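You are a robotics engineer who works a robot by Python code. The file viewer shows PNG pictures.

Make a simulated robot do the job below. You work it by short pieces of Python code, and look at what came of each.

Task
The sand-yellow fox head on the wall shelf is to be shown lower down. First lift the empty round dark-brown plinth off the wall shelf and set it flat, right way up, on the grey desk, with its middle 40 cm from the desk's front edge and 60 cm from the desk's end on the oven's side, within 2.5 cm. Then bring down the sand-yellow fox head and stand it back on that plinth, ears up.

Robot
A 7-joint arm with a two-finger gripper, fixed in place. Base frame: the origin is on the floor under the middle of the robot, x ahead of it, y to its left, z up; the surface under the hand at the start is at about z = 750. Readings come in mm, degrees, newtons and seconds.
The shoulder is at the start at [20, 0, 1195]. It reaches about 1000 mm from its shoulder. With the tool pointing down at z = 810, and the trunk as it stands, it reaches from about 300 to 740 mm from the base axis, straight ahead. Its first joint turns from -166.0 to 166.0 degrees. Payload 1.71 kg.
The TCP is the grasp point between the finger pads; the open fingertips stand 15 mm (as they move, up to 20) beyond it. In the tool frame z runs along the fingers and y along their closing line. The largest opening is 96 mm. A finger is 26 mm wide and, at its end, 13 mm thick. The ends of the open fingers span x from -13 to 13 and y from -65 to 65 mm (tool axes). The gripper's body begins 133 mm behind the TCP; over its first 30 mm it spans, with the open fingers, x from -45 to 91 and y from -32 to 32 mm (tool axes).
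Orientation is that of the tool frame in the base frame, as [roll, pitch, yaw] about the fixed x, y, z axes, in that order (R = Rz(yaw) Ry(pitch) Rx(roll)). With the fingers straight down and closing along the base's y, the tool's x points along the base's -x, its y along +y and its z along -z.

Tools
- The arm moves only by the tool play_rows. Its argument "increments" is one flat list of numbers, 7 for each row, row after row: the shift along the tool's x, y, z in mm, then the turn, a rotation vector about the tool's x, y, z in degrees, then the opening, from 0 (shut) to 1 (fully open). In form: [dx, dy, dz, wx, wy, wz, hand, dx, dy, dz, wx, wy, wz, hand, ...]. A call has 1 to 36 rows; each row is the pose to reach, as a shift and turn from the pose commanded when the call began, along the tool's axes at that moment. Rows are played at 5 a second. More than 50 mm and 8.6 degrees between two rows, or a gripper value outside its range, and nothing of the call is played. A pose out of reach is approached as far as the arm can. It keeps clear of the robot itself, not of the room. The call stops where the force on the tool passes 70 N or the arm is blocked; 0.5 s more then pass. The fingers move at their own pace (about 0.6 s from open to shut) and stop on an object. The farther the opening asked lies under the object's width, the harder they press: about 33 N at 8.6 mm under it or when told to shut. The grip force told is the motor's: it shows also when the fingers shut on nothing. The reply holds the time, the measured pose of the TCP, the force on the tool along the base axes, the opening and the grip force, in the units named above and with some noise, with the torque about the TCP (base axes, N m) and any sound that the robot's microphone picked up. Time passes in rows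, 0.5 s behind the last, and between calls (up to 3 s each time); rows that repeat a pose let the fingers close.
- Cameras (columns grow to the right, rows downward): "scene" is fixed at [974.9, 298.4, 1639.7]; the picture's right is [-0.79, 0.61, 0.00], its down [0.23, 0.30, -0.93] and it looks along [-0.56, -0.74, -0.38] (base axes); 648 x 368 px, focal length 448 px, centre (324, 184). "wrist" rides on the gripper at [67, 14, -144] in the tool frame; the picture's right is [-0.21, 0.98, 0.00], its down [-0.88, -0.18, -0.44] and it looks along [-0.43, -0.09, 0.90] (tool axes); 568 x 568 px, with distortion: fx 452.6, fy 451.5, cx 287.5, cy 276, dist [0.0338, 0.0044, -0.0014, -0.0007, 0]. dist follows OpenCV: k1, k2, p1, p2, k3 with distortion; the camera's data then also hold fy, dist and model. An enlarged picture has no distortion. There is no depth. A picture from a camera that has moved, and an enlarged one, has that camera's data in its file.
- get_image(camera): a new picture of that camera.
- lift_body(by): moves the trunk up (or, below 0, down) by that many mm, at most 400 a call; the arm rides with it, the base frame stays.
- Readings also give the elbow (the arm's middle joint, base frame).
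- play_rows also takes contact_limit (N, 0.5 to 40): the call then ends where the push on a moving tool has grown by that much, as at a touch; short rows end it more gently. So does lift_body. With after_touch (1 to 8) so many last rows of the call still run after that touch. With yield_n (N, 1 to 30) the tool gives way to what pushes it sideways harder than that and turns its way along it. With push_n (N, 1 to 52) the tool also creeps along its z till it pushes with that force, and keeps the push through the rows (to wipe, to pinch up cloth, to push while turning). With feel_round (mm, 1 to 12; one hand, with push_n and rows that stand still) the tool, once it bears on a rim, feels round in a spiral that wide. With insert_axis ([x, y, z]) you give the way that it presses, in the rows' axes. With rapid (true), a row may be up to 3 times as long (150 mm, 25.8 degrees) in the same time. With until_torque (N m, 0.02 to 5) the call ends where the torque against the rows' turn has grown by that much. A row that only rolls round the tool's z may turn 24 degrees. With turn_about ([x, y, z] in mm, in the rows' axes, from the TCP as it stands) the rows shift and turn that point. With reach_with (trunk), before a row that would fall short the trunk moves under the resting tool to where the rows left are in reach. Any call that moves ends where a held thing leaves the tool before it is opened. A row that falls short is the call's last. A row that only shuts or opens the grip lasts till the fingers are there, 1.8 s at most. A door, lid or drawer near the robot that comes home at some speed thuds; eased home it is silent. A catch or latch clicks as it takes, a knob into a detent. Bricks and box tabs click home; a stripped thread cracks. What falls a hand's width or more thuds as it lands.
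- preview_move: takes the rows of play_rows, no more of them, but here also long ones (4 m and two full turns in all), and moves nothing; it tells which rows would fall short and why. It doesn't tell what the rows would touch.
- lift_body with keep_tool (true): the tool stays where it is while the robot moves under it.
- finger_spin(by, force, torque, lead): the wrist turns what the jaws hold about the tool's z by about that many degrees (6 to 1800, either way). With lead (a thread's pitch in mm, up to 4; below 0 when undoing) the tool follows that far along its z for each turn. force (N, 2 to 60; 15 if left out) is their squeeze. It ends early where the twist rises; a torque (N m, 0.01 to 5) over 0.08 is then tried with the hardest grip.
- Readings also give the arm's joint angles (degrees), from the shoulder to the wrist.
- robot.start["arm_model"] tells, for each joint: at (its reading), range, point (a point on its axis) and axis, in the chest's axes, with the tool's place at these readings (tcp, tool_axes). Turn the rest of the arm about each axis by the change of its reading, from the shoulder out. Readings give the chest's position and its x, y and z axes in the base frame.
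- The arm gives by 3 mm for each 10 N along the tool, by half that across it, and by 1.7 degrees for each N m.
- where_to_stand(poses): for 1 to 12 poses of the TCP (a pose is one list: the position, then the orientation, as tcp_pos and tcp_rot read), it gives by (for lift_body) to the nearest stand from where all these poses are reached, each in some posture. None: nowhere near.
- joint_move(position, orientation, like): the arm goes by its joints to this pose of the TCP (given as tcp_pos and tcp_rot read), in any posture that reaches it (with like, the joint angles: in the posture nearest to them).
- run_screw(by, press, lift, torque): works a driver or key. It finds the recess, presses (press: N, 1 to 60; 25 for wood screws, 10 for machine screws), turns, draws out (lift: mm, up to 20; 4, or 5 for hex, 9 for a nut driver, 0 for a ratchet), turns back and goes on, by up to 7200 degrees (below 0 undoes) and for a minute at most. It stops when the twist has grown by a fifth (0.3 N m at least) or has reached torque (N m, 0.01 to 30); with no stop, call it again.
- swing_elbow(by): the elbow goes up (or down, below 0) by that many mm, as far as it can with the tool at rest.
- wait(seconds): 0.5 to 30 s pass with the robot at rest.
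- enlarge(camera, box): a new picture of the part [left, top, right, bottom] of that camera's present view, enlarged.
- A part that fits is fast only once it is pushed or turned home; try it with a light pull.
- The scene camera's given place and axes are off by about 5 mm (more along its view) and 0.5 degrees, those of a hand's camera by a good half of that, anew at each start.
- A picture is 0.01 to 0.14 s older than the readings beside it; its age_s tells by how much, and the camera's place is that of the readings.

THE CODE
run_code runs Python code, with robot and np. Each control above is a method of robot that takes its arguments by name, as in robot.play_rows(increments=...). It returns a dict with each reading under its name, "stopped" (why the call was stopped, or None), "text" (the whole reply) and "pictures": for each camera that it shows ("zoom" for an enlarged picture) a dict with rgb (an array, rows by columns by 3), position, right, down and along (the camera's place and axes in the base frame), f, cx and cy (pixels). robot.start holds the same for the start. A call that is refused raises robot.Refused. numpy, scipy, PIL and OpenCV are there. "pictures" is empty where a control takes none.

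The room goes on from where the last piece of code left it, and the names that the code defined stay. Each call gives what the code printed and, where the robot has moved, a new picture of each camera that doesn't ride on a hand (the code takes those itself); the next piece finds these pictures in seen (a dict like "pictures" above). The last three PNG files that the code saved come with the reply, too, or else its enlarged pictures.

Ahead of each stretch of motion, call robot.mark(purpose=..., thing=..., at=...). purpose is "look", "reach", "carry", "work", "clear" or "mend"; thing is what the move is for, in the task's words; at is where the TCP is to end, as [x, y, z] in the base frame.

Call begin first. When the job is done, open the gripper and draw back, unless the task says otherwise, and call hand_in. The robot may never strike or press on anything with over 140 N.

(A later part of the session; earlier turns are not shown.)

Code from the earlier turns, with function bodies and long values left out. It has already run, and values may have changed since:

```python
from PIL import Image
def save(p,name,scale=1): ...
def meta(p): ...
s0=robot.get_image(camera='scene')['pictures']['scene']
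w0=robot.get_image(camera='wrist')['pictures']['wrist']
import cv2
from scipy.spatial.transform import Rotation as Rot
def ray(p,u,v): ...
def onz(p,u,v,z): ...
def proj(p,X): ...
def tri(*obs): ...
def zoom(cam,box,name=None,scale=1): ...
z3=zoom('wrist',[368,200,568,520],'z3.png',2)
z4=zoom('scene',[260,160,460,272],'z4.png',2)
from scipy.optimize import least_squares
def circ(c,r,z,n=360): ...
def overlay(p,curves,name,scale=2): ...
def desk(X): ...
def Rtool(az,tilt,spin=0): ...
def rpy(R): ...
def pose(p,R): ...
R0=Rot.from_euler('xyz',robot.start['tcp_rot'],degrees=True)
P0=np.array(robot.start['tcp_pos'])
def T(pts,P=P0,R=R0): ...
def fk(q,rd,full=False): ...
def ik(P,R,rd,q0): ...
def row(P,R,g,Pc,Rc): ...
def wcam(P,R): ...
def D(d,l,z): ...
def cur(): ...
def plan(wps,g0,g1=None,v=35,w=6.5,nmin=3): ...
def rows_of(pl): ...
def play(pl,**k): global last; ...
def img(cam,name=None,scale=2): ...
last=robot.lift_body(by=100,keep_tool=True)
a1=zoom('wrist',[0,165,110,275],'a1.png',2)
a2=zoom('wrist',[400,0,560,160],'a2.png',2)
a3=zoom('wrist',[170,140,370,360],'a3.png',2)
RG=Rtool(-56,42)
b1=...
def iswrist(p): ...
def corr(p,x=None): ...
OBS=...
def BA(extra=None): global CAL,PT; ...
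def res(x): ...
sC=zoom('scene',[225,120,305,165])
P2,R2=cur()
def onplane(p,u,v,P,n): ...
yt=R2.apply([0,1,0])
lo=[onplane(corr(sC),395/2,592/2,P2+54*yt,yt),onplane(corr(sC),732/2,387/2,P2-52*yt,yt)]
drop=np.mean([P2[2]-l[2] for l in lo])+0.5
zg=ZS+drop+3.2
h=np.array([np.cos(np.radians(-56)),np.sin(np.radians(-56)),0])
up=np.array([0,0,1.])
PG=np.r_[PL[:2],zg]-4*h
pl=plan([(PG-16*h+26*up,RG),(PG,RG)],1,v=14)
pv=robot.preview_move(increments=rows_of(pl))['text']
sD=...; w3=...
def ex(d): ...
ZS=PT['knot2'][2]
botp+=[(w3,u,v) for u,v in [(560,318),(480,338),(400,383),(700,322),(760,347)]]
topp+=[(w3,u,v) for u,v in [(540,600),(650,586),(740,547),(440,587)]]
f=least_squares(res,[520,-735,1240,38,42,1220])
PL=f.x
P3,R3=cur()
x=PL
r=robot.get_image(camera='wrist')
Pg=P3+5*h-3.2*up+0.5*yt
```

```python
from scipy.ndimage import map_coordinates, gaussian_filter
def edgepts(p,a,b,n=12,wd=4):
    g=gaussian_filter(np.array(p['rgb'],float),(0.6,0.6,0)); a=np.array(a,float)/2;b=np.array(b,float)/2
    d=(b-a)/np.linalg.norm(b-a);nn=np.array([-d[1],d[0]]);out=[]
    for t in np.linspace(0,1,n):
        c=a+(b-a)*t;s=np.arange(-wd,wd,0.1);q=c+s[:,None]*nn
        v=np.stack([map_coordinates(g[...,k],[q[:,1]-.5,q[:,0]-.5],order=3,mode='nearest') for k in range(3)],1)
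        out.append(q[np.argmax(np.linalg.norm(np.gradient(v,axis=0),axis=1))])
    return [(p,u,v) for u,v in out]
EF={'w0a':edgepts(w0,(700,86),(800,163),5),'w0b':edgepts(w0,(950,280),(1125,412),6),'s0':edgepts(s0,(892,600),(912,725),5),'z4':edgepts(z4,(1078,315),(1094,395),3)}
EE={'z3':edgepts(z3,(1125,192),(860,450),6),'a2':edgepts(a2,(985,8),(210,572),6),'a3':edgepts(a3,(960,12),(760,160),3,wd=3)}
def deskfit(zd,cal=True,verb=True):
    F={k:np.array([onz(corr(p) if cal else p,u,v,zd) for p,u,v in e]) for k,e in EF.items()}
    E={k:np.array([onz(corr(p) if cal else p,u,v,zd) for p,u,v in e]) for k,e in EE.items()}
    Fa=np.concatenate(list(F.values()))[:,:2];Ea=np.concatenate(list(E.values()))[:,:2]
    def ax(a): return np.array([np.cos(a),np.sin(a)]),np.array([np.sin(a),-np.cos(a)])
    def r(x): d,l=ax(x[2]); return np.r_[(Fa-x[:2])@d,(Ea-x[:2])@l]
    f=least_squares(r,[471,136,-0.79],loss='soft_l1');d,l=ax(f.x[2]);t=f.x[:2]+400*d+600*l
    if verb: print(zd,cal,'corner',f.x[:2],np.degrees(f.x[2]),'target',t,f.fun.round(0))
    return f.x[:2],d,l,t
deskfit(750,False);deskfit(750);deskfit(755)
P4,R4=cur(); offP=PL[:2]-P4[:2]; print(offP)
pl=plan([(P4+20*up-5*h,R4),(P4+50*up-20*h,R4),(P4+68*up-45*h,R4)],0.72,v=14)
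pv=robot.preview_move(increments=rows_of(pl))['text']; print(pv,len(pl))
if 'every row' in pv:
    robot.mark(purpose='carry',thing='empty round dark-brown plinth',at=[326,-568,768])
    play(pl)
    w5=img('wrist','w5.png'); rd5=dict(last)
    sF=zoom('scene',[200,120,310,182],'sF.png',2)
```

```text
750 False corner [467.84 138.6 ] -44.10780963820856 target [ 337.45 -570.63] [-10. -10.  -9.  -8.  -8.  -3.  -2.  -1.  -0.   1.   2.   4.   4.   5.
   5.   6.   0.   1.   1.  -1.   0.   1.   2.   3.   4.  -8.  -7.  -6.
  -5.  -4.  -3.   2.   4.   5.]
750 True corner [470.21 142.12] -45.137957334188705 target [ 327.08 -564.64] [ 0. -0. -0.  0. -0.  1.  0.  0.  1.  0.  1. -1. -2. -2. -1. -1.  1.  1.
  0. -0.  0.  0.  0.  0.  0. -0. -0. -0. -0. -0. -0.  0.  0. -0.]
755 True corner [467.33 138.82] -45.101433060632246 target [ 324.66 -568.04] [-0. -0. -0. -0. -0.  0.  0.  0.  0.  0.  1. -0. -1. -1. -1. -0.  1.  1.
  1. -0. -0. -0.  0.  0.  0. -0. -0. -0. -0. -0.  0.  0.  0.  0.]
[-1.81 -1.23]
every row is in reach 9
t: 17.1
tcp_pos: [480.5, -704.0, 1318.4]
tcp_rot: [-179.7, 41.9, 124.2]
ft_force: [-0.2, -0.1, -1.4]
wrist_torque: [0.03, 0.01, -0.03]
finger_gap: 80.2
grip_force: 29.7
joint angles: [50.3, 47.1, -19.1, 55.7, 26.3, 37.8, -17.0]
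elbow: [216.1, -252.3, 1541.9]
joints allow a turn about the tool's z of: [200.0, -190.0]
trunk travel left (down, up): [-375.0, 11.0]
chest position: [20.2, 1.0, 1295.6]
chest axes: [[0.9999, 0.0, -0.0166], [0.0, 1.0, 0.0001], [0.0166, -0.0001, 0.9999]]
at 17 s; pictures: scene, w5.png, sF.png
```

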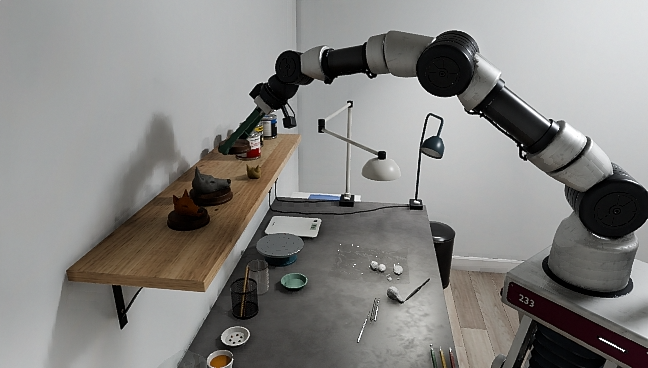

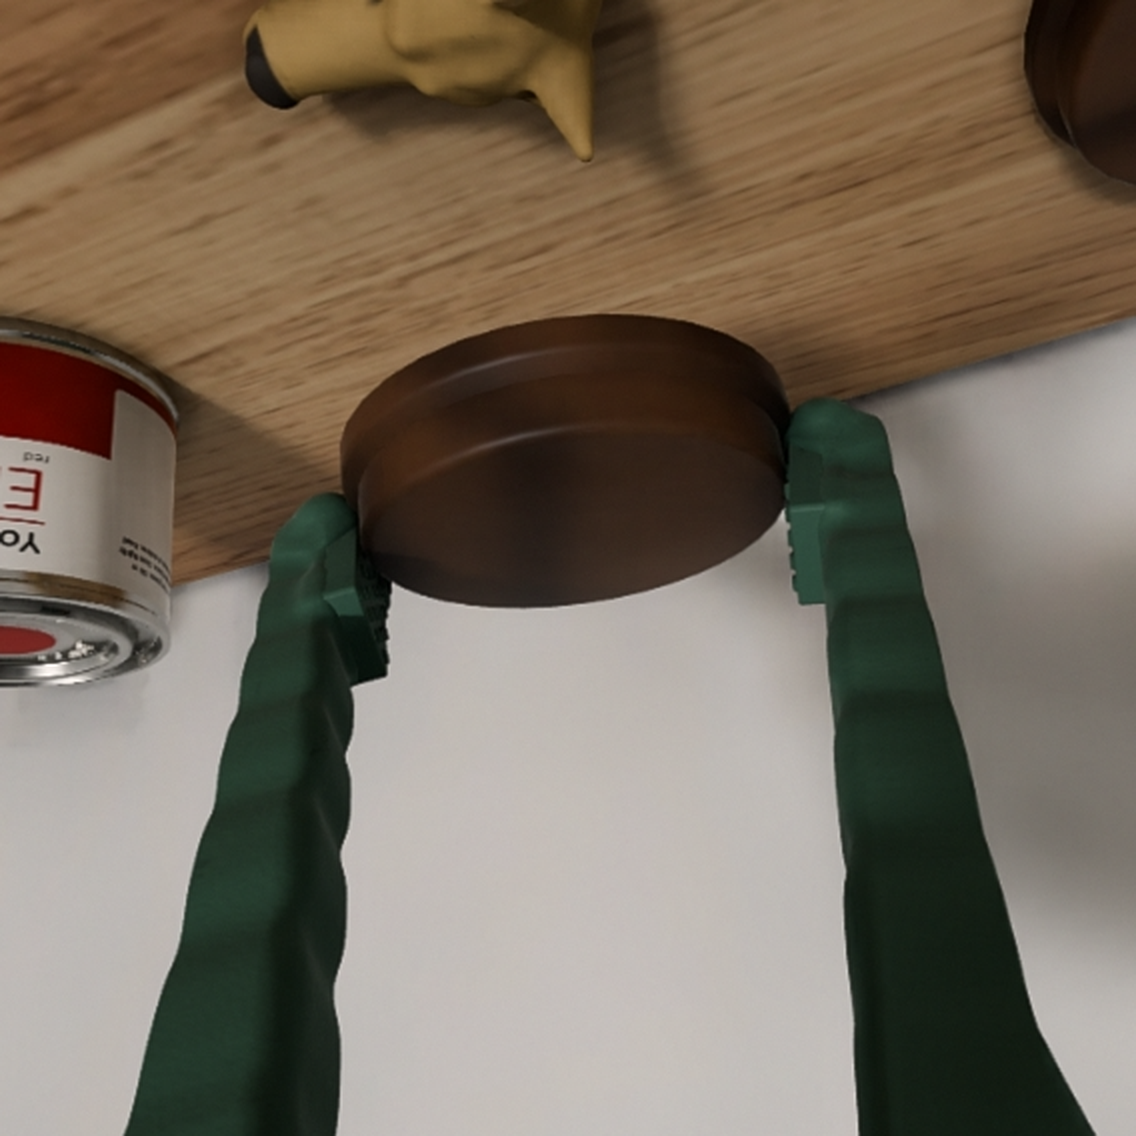

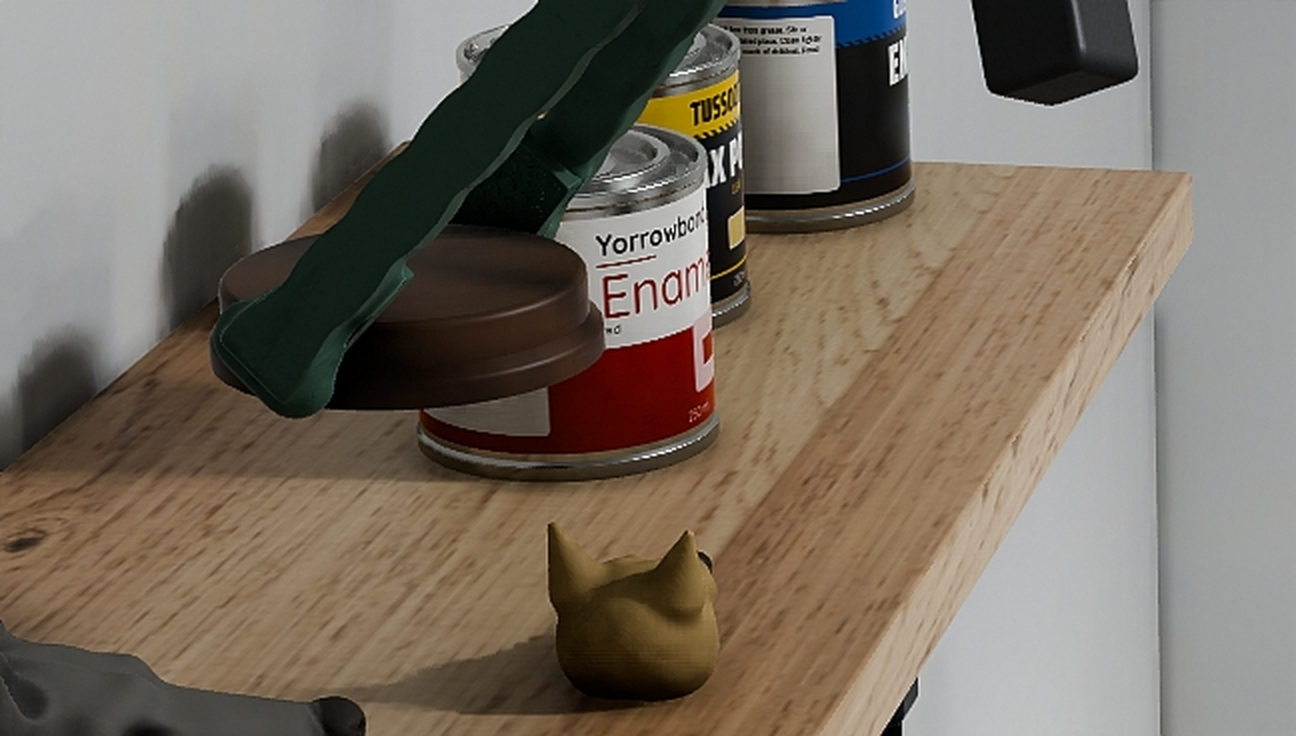

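```python
def sim(pl,q=None,sub=4):
    q=np.array(last['joint angles'] if q is None else q,float);out=[]
    for P,R,g in pl:
        for it in range(sub+3):
            p,Rq=fk(q,last);e=np.r_[P-p,(R*Rq.inv()).as_rotvec()*300]
            J=np.zeros((6,7))
            for j in range(7):
                dq=np.zeros(7);dq[j]=0.01;p2,Rq2=fk(q+dq,last);J[:,j]=np.r_[p2-p,(Rq2*Rq.inv()).as_rotvec()*300]/0.01
            q=q+J.T@np.linalg.solve(J@J.T+0.01*np.eye(6),e)/max(1,sub-it)
        out.append(np.r_[q,fk(q,last,True)[2][3]])
    return np.array(out)
TG=np.array([326,-566.])
for az in (-56,-64,-72,-80):
    Rd=Rot.from_euler('z',az+56,degrees=True)*R4
    Rm=Rot.from_euler('z',(az+56)*0.3,degrees=True)*R4;Rm2=Rot.from_euler('z',(az+56)*0.6,degrees=True)*R4
    pl=plan([([385,-596,1312],Rm),([329,-560,1215],Rm2),([328,-565,790],Rd)],0.72,v=32)
    print(az,len(pl),robot.preview_move(increments=rows_of(pl))['text']); print(sim(pl)[::3].round(0))
```

```text
-56 24 every row is in reach
[[  48.   48.  -21.   56.   25.   38.  -15.  226. -248. 1539.]
 [  47.   33.  -17.   83.   26.   25.  -22.  182. -190. 1614.]
 [  54.   25.   -9.  101.   30.   14.  -32.  135. -167. 1646.]
 [  75.   30.   16.  112.   34.   -4.  -43.   90. -221. 1627.]
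 [  82.   41.   25.  114.   27.  -17.  -42.   77. -286. 1575.]
 [  84.   54.   27.  113.   20.  -27.  -41.   74. -342. 1503.]
 [  84.   68.   27.  107.   14.  -33.  -41.   75. -381. 1416.]
 [  84.   82.   26.   97.    8.  -36.  -41.   79. -398. 1318.]]
-64 24 every row is in reach
[[  48.   48.  -21.   56.   25.   38.  -15.  227. -248. 1539.]
 [  45.   33.  -19.   83.   26.   25.  -20.  187. -187. 1613.]
 [  49.   25.  -15.  101.   28.   14.  -25.  148. -159. 1645.]
 [  65.   29.    5.  113.   31.   -4.  -33.  119. -206. 1629.]
 [  72.   39.   14.  114.   26.  -17.  -31.  117. -267. 1583.]
 [  74.   52.   17.  113.   21.  -27.  -29.  123. -322. 1517.]
 [  75.   65.   18.  107.   16.  -35.  -27.  132. -363. 1433.]
 [  74.   79.   17.   97.   13.  -39.  -27.  140. -383. 1336.]]
-72 24 every row is in reach
[[  48.   48.  -21.   56.   25.   38.  -14.  227. -248. 1539.]
 [  44.   33.  -21.   83.   25.   24.  -17.  193. -183. 1612.]
 [  44.   26.  -20.  101.   26.   14.  -19.  161. -151. 1643.]
 [  55.   29.   -6.  112.   29.   -4.  -23.  150. -189. 1629.]
 [  61.   39.    3.  114.   26.  -16.  -20.  158. -245. 1586.]
 [  64.   50.    6.  113.   23.  -27.  -17.  174. -297. 1523.]
 [  64.   64.    7.  107.   20.  -34.  -15.  190. -336. 1441.]
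 [  64.   78.    8.   97.   19.  -38.  -13.  202. -357. 1345.]]
-80 24 every row is in reach
[[  48.   48.  -21.   56.   25.   38.  -14.  228. -247. 1539.]
 [  42.   34.  -23.   83.   24.   24.  -15.  198. -180. 1611.]
 [  38.   27.  -26.  101.   24.   14.  -13.  175. -143. 1641.]
 [  44.   30.  -17.  112.   27.   -2.  -13.  181. -171. 1625.]
 [  50.   39.   -9.  113.   26.  -14.  -10.  198. -221. 1583.]
 [  53.   51.   -5.  112.   25.  -24.   -6.  222. -268. 1522.]
 [  53.   63.   -3.  106.   25.  -31.   -3.  244. -303. 1441.]
 [  53.   77.   -2.   95.   27.  -34.   -2.  259. -321. 1346.]]
at 17 s; pictures: scene
```

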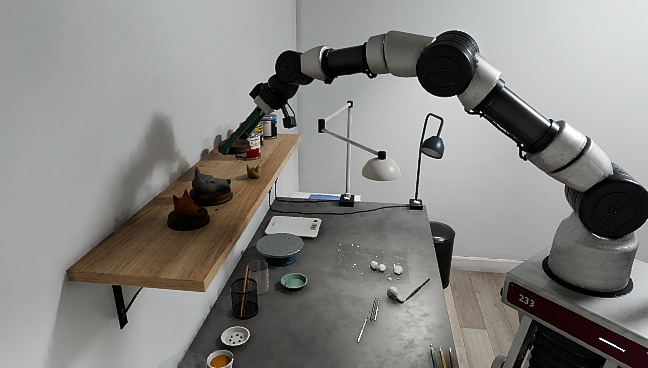

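```python
Rz=lambda a: Rot.from_euler('z',a,degrees=True)
RD=Rz(-20)*R4
pl=plan([([385,-596,1312],Rz(-6)*R4),([329,-560,1215],Rz(-13)*R4),([328,-565.5,785],RD)],0.72,v=30)
pv=robot.preview_move(increments=rows_of(pl))['text']; print(pv,len(pl))
for P,R,g in pl[:11]: print(desk(P).round(),P[2].round())
if 'every row' in pv:
    robot.mark(purpose='carry',thing='empty round dark-brown plinth',at=[328,-565.5,767])
    play(pl)
    w6=img('wrist','w6.png'); rd6=dict(last)
    sG=zoom('scene',[260,270,400,350],'sG.png',2)
```

```text
every row is in reach 26
[592. 582.] 1318.0
[569. 580.] 1318.0
[537. 576.] 1317.0
[508. 575.] 1316.0
[482. 574.] 1314.0
[460. 576.] 1312.0
[439. 579.] 1301.0
[418. 584.] 1277.0
[402. 588.] 1246.0
[395. 590.] 1217.0
[395. 590.] 1191.0
t: 21.4
tcp_pos: [328.9, -560.4, 950.9]
tcp_rot: [179.8, 42.1, 106.5]
ft_force: [0.0, -0.5, 0.3]
wrist_torque: [0.02, 0.0, -0.01]
finger_gap: 69.3
grip_force: 0.1
joint angles: [61.2, 58.8, 3.0, 111.1, 19.1, -33.4, -6.9]
elbow: [199.6, -319.0, 1472.7]
joints allow a turn about the tool's z of: [280.0, -310.0]
trunk travel left (down, up): [-374.0, 11.0]
chest position: [22.0, -1.0, 1295.0]
chest axes: [[0.9999, 0.0, -0.017], [0.0, 1.0, 0.0003], [0.017, -0.0003, 0.9999]]
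heard: thud
stopped in row 20: the held thing left the tool; the commanded pose is now the measured one
at 21 s; pictures: scene, w6.png, sG.png
```

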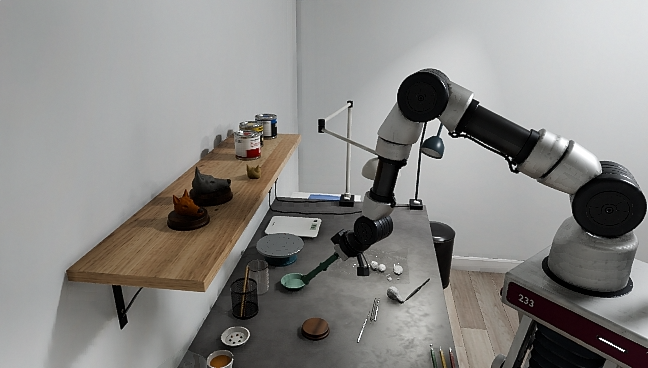

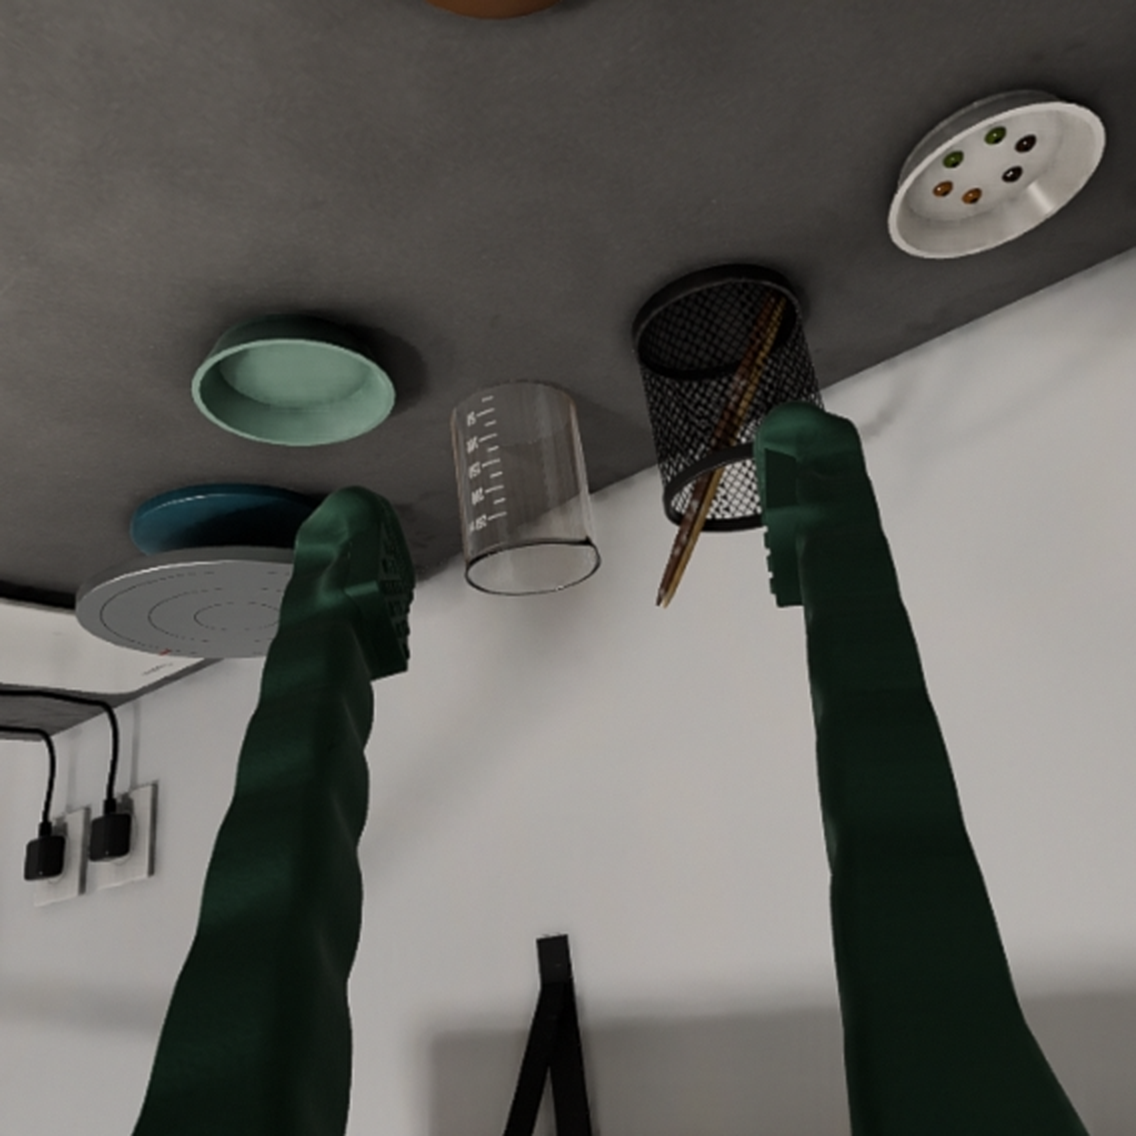

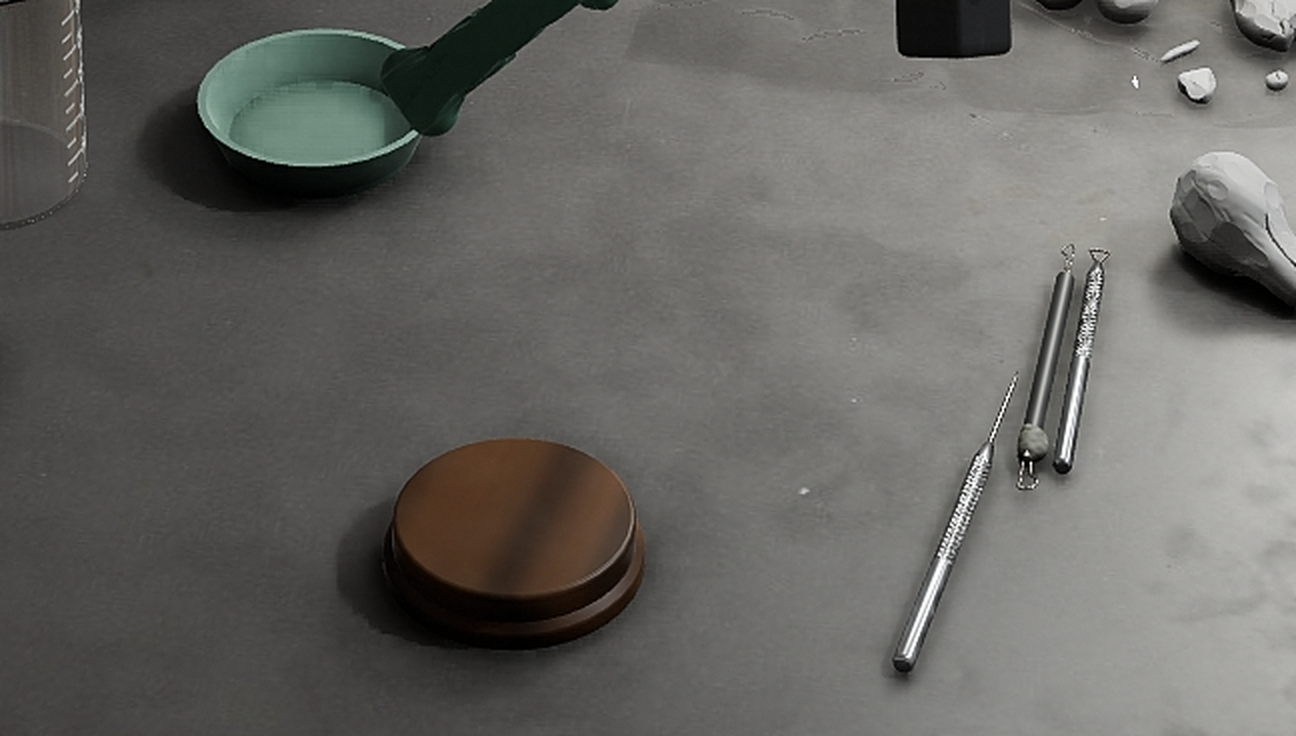

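```python
sH=zoom('scene',[285,310,345,346],'sH.png',2)
tp=[(515,438),(395,518),(635,514),(515,598),(430,461),(600,459)]
bp=[(515,648),(600,626),(430,626)]
for zd in (750,755):
    def r_(x): return [np.linalg.norm(onz(corr(sG),u/2,v/2,zd+17)[:2]-x[:2])-x[2] for u,v in tp]+[np.linalg.norm(onz(corr(sG),u/2,v/2,zd)[:2]-x[:2])-x[3] for u,v in bp]
    f=least_squares(r_,[326,-566,38,42]); c,d,l,t=deskfit(zd,True,False); print(zd,f.x,f.fun,(f.x[:2]-c)@d,(f.x[:2]-c)@l)
print(onz(corr(w6),495/2,17/2,769))
s6=img('scene')
Image.fromarray(np.concatenate([np.array(s0['rgb'])[180:368,180:470],np.array(s6['rgb'])[180:368,180:470]],0).astype(np.uint8)).resize((870,1128),Image.LANCZOS).save('cmp.png')
```

```text
750 [ 328.07 -562.08   38.56   41.38] [-0.28 -0.05 -0.29  0.08  0.2   0.35  0.1   0.05 -0.15] 398.8775803184253 597.4989535865178
755 [ 331.72 -557.2    38.34   41.05] [-0.28 -0.05 -0.29  0.08  0.19  0.35  0.08  0.06 -0.14] 397.3122896621814 587.34866668841
[ 332.65 -598.36  769.  ]
at 21 s; pictures: sH.png, cmp.png
```

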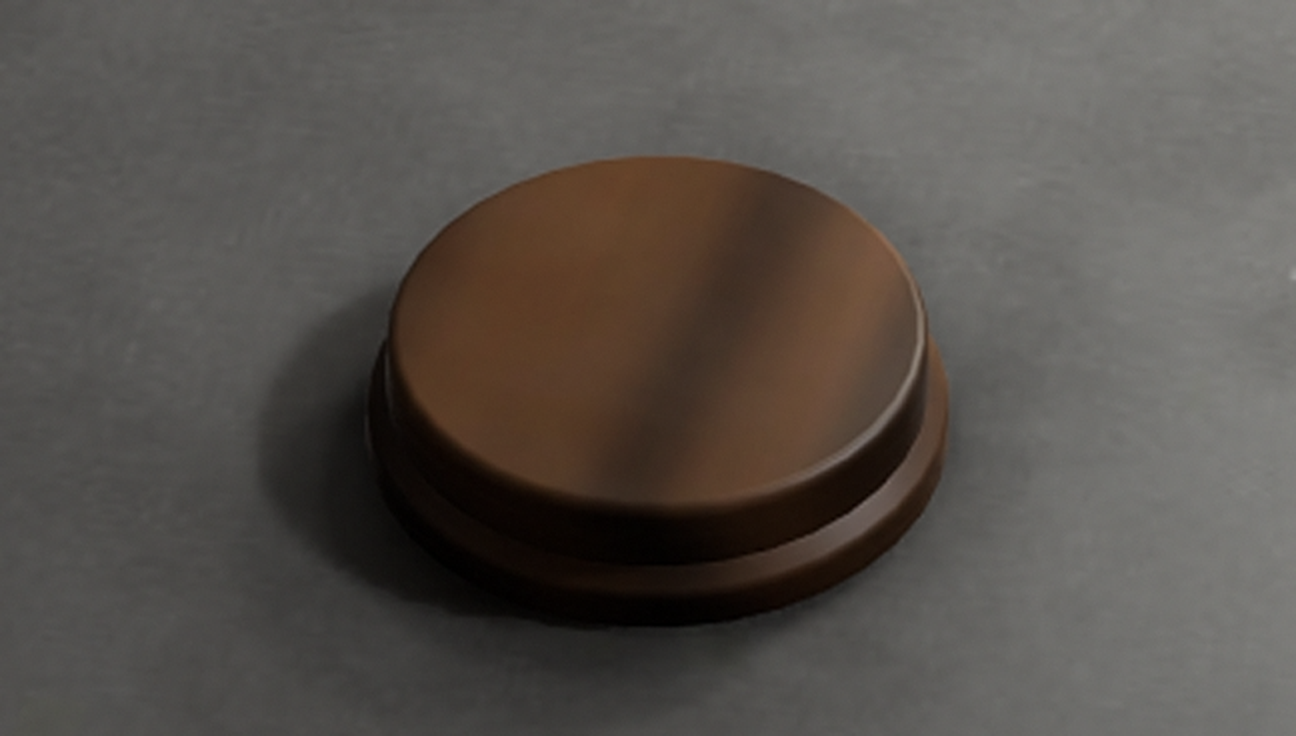

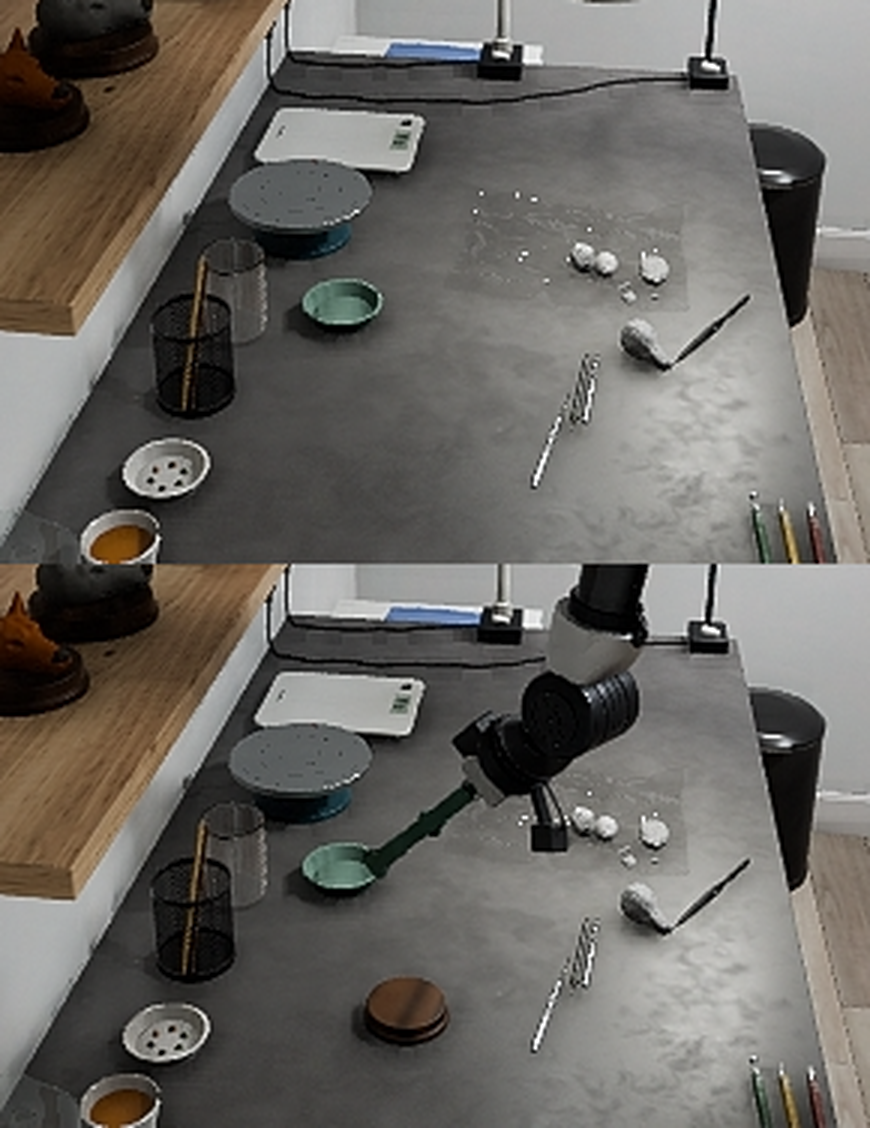

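```python
RD=Rtool(-74,42); hD=np.array([np.cos(np.radians(-74)),np.sin(np.radians(-74)),0]); yD=RD.apply([0,1,0])
PE=np.array([329,-560.5,773])-4*hD
pl=plan([(PE,RD)],1,v=30)
pv=robot.preview_move(increments=rows_of(pl))['text']; print(pv,len(pl))
if 'every row' in pv:
    robot.mark(purpose='mend',thing='empty round dark-brown plinth',at=[329,-560.5,767])
    play(pl)
    w7=img('wrist','w7.png'); rd7=dict(last)
    sI=zoom('scene',[275,295,365,346],'sI.png',2)
```

```text
every row is in reach 8
t: 23.4
tcp_pos: [325.6, -556.2, 773.0]
tcp_rot: [180.0, 42.1, 106.0]
ft_force: [0.3, 0.1, -0.5]
wrist_torque: [-0.01, -0.01, 0.01]
finger_gap: 96.0
grip_force: 0.0
joint angles: [60.7, 83.5, 3.2, 93.7, 16.7, -40.4, -4.2]
elbow: [218.4, -350.0, 1303.7]
joints allow a turn about the tool's z of: [260.0, -290.0]
trunk travel left (down, up): [-374.0, 11.0]
chest position: [21.1, -0.4, 1294.7]
chest axes: [[0.9999, 0.0, -0.0166], [0.0, 1.0, 0.0001], [0.0166, -0.0001, 0.9999]]
at 23 s; pictures: scene, w7.png, sI.png
```

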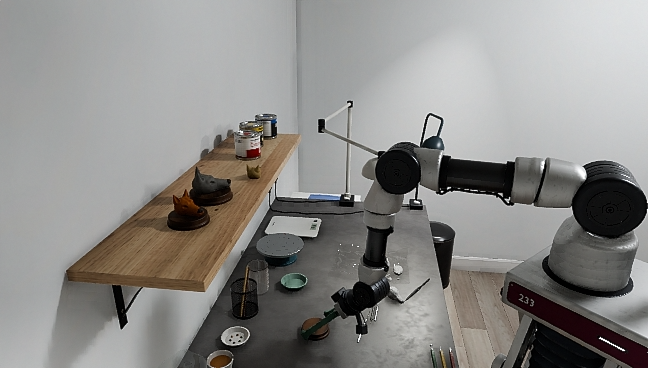

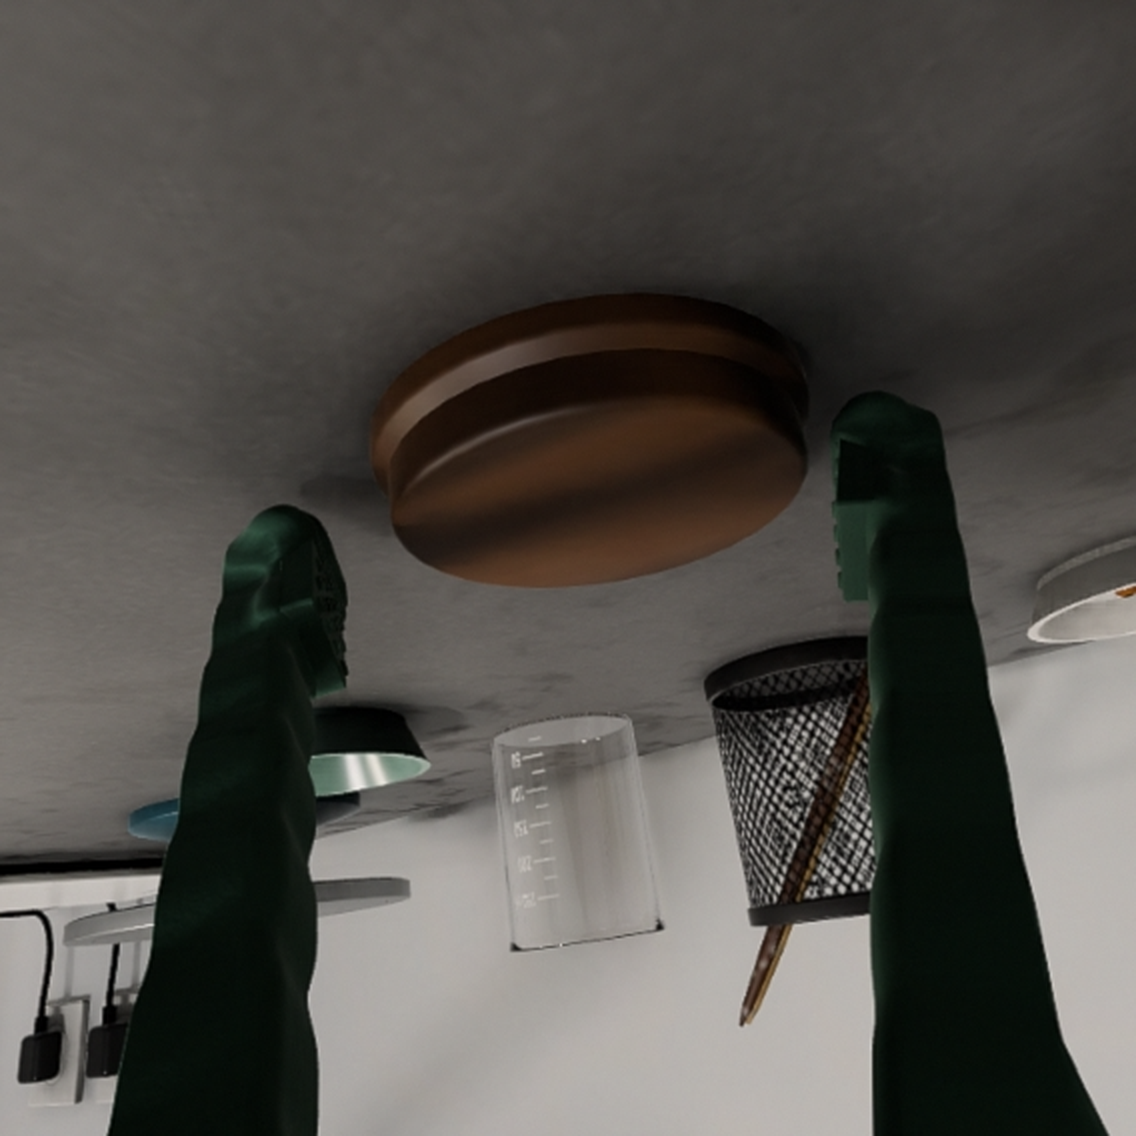

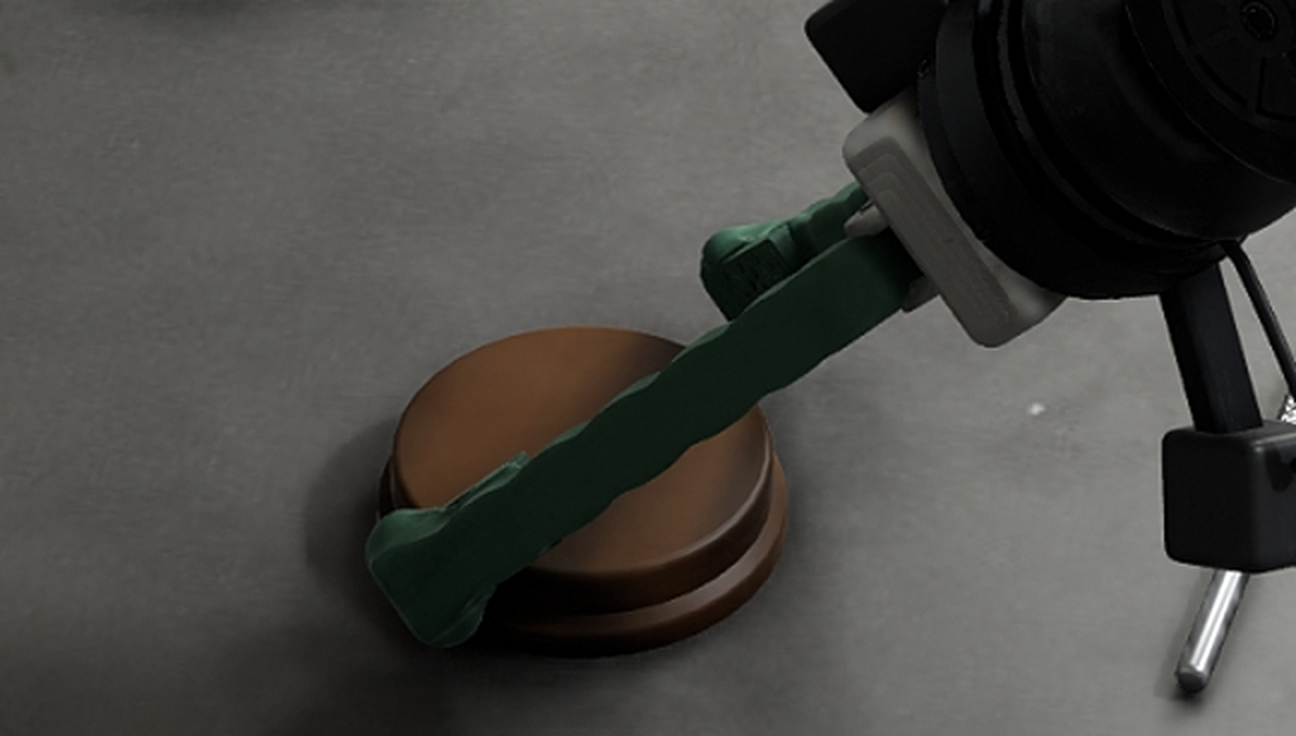

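```python
def fitpl(tp,bp,x0):
    def r_(x): return [np.linalg.norm(onz(corr(p),u/2,v/2,x[2]+17)[:2]-x[:2])-38.4 for p,u,v in tp]+[np.linalg.norm(onz(corr(p),u/2,v/2,x[2])[:2]-x[:2])-41.7 for p,u,v in bp]
    f=least_squares(r_,x0); return f.x,f.fun
tw=[(w7,u,v) for u,v in [(540,586),(650,574),(750,536),(440,571)]]
bw=[(w7,u,v) for u,v in [(640,293),(540,304),(440,342),(740,310),(390,385),(790,343)]]
x,e=fitpl(tw+[(sG,u,v) for u,v in tp],bw+[(sG,u,v) for u,v in bp],[328,-562,750]); print(x,e)
P7,R7=cur(); print('fwd,lat,h',(x[:2]-P7[:2])@hD[:2],(x[:2]-P7[:2])@yD[:2],P7[2]-x[2])
PLd=x
overlay(corr(w7),[circ(x,38.4,x[2]+17),circ(x,41.7,x[2])],'o1.png')
c,d,l,t=deskfit(x[2]); print((x[:2]-c)@d,(x[:2]-c)@l)
```

```text
[ 329.15 -559.9   750.85] [-1.56  0.19  1.1  -1.42  1.21  0.51 -0.57 -1.16  1.59  1.14  1.44  1.27
  0.9   1.53 -0.    1.56 -1.64 -1.65 -1.25]
fwd,lat,h 4.532612600591527 2.398053869458875 22.14717872770302
750.852821272297 True corner [469.71 141.56] -45.131817651266616 target [ 326.67 -565.22] [ 0. -0. -0.  0. -0.  1.  0.  0.  1.  0.  1. -1. -2. -1. -1. -1.  1.  1.
  0. -0.  0. -0.  0.  0.  0. -0. -0. -0. -0. -0. -0.  0.  0.  0.]
397.98389268369147 594.4814059526325
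at 23 s; pictures: o1.png
```

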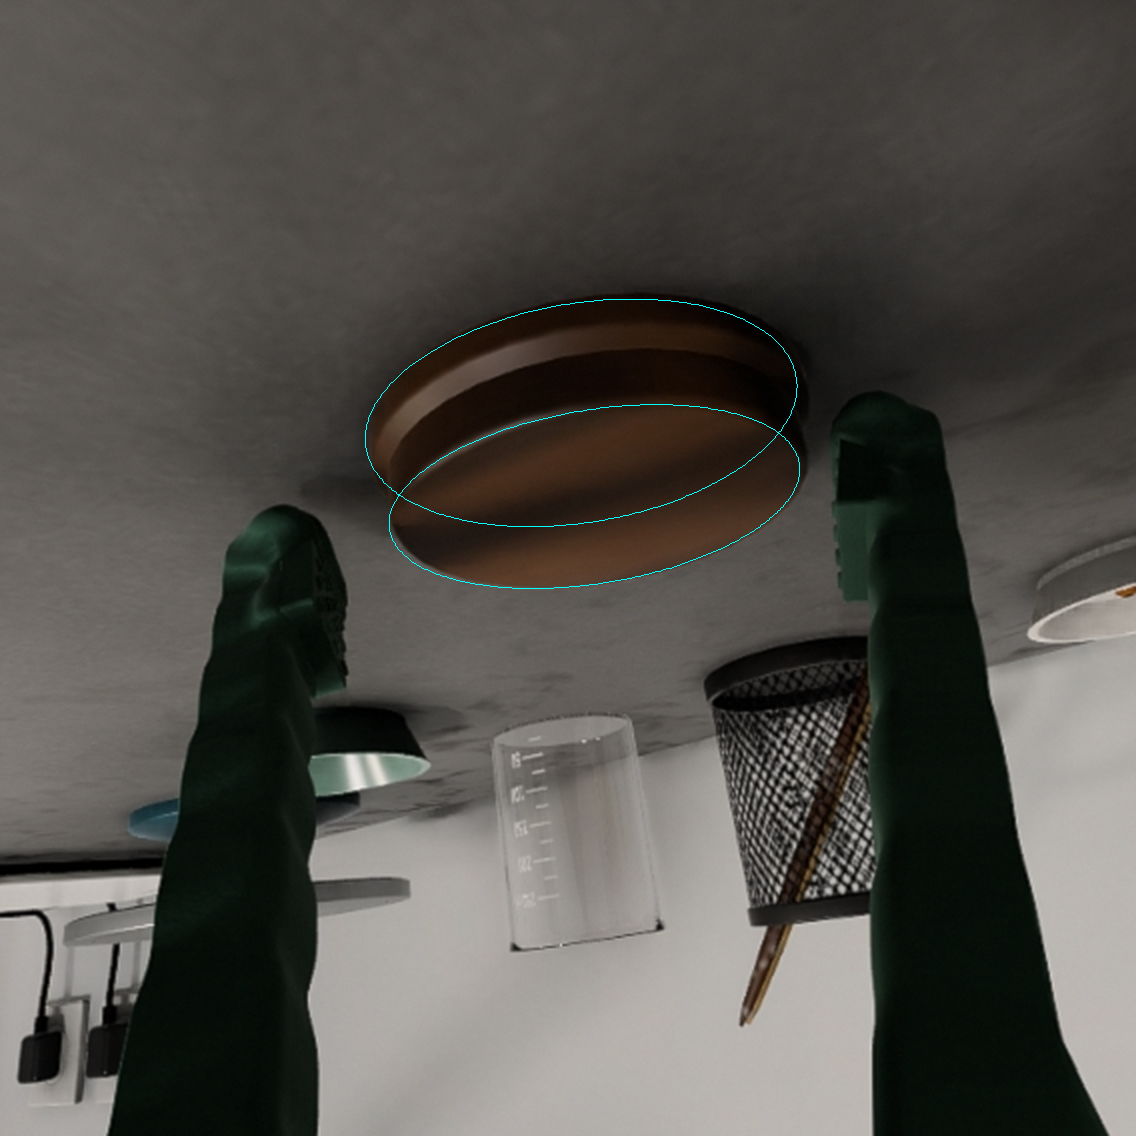

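```python
Pg=P7+3*hD+2.5*yD; Pg[2]=766.0
sh=np.r_[t-PLd[:2],0]
robot.mark(purpose='mend',thing='empty round dark-brown plinth',at=[float(a) for a in Pg+sh])
r=play([((P7+Pg)/2,R7,1),(Pg,R7,1),(Pg,R7,0.9),(Pg,R7,0.78),(Pg,R7,0.78)])
if r['stopped'] is None and 76<r['finger_gap']<86 and r['grip_force']>6:
    Pa,Ra=cur()
    r=play([(Pa+4*up,Ra,0.78),(Pa+11*up+0.2*sh,Ra,0.78),(Pa+15*up+0.6*sh,Ra,0.78),(Pa+12*up+sh,Ra,0.78),(Pa+7*up+sh,Ra,0.78)])
    w8=img('wrist','w8.png',1)
    if r['stopped'] is None:
        r=play([(Pa+k*up+sh,Ra,0.78) for k in (4,2,0.7,-0.4,-1.2)],contact_limit=3)
w9=img('wrist','w9.png'); rd9=dict(last)
```

```text
t: 25.2
tcp_pos: [330.4, -556.6, 768.4]
tcp_rot: [180.0, 42.2, 106.0]
ft_force: [-1.1, 2.7, 7.5]
mean force: [-0.89, 1.78, 6.21]
wrist_torque: [-0.01, 0.01, 0.02]
finger_gap: 80.5
grip_force: 17.7
joint angles: [60.1, 84.4, 3.0, 92.2, 17.4, -39.9, -4.4]
elbow: [222.1, -349.4, 1296.4]
joints allow a turn about the tool's z of: [260.0, -290.0]
trunk travel left (down, up): [-374.0, 11.0]
chest position: [21.0, 1.6, 1294.9]
chest axes: [[0.9999, 0.0, -0.0163], [0.0, 1.0, -0.0004], [0.0163, 0.0004, 0.9999]]
t: 26.6
tcp_pos: [328.8, -562.9, 773.5]
tcp_rot: [-180.0, 42.2, 106.0]
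ft_force: [-0.3, 0.6, -0.4]
wrist_torque: [0.02, 0.0, -0.01]
finger_gap: 80.5
grip_force: 16.9
joint angles: [60.5, 83.7, 2.8, 92.3, 17.0, -39.2, -4.3]
elbow: [222.3, -350.9, 1303.8]
joints allow a turn about the tool's z of: [260.0, -290.0]
trunk travel left (down, up): [-374.0, 11.0]
chest position: [21.5, 0.2, 1294.9]
chest axes: [[0.9999, 0.0, -0.0167], [0.0, 1.0, 0.0001], [0.0167, -0.0001, 0.9999]]
t: 28.1
tcp_pos: [329.3, -562.8, 768.6]
tcp_rot: [-180.0, 42.2, 106.0]
ft_force: [0.2, -0.5, -0.6]
wrist_torque: [0.0, 0.0, 0.02]
finger_gap: 80.5
grip_force: 17.0
joint angles: [60.5, 84.3, 2.7, 91.6, 16.9, -39.1, -4.2]
elbow: [222.5, -351.8, 1297.7]
joints allow a turn about the tool's z of: [260.0, -290.0]
trunk travel left (down, up): [-375.0, 10.0]
chest position: [21.4, 0.2, 1294.9]
chest axes: [[0.9999, 0.0, -0.0167], [0.0, 1.0, 0.0001], [0.0167, -0.0001, 0.9999]]
stopped in row 5: the force on the tool changed by as much as was asked; the commanded pose now lies on the row's line, as far along as the tool got
at 28 s; pictures: scene, w8.png, w9.png
```

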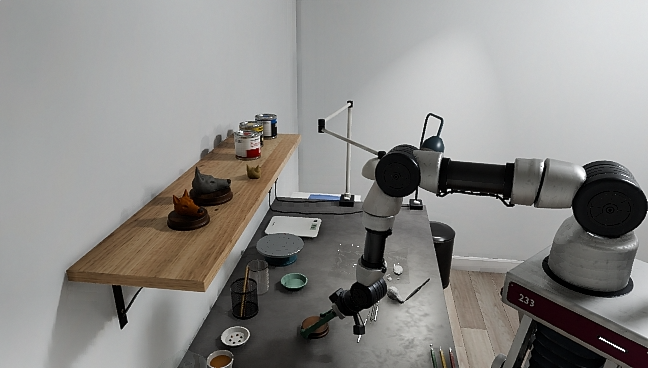

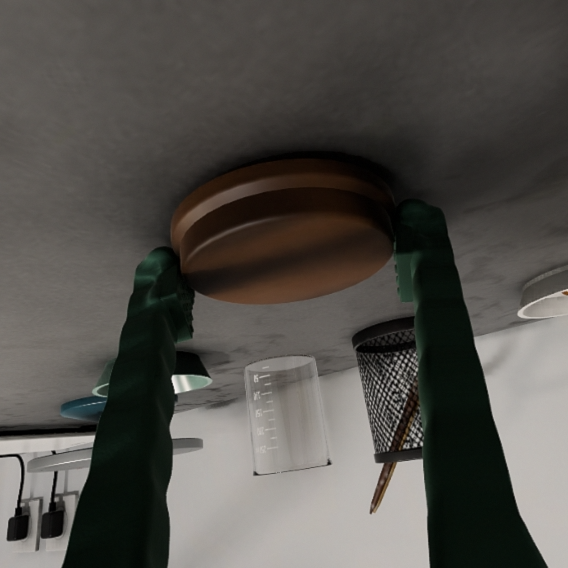

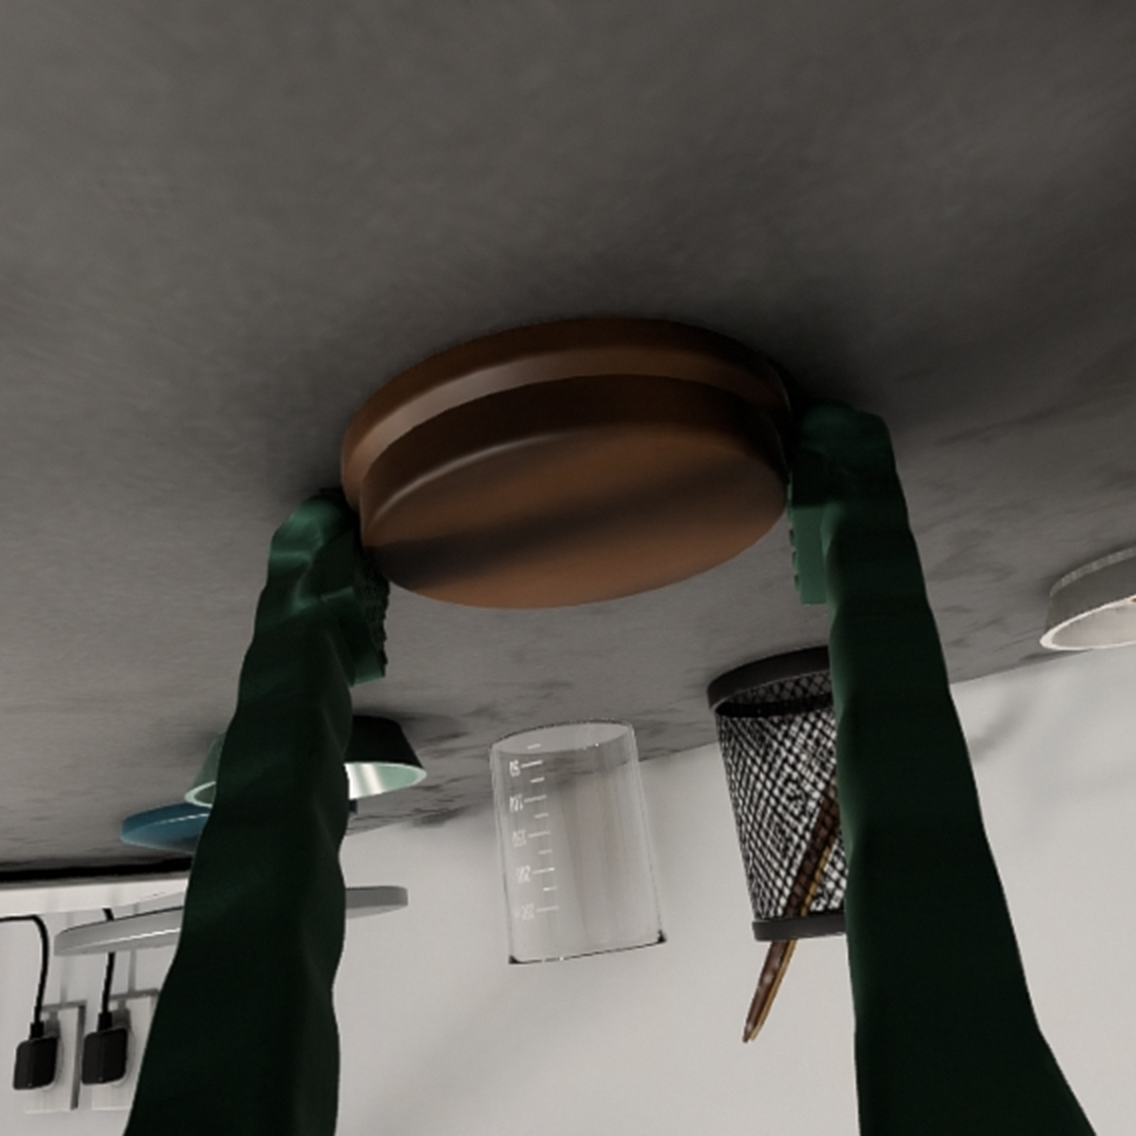

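```python
from scipy import ndimage as ndi
sJ=zoom('scene',[228,158,281,188])
def seg(p,seed):
    a=cv2.GaussianBlur(np.array(p['rgb']).astype(np.float32)/255,(0,0),0.8); hsv=cv2.cvtColor(a,cv2.COLOR_RGB2HSV)
    return hsv
ims=[]
for p in (sJ,a1,b1,w3):
    hsv=seg(p,0); H=np.clip((hsv[...,0]-20)/25*255,0,255).astype(np.uint8); S=np.clip((hsv[...,1]-0.3)/0.6*255,0,255).astype(np.uint8)
    ims.append(cv2.resize(np.dstack([H,H,S]),(568,568)))
Image.fromarray(np.concatenate([np.concatenate(ims[:2],1),np.concatenate(ims[2:],1)],0)).save('seg.png')
save(sJ,'sJ.png',2)
```

```text
at 28 s; pictures: seg.png, sJ.png
```

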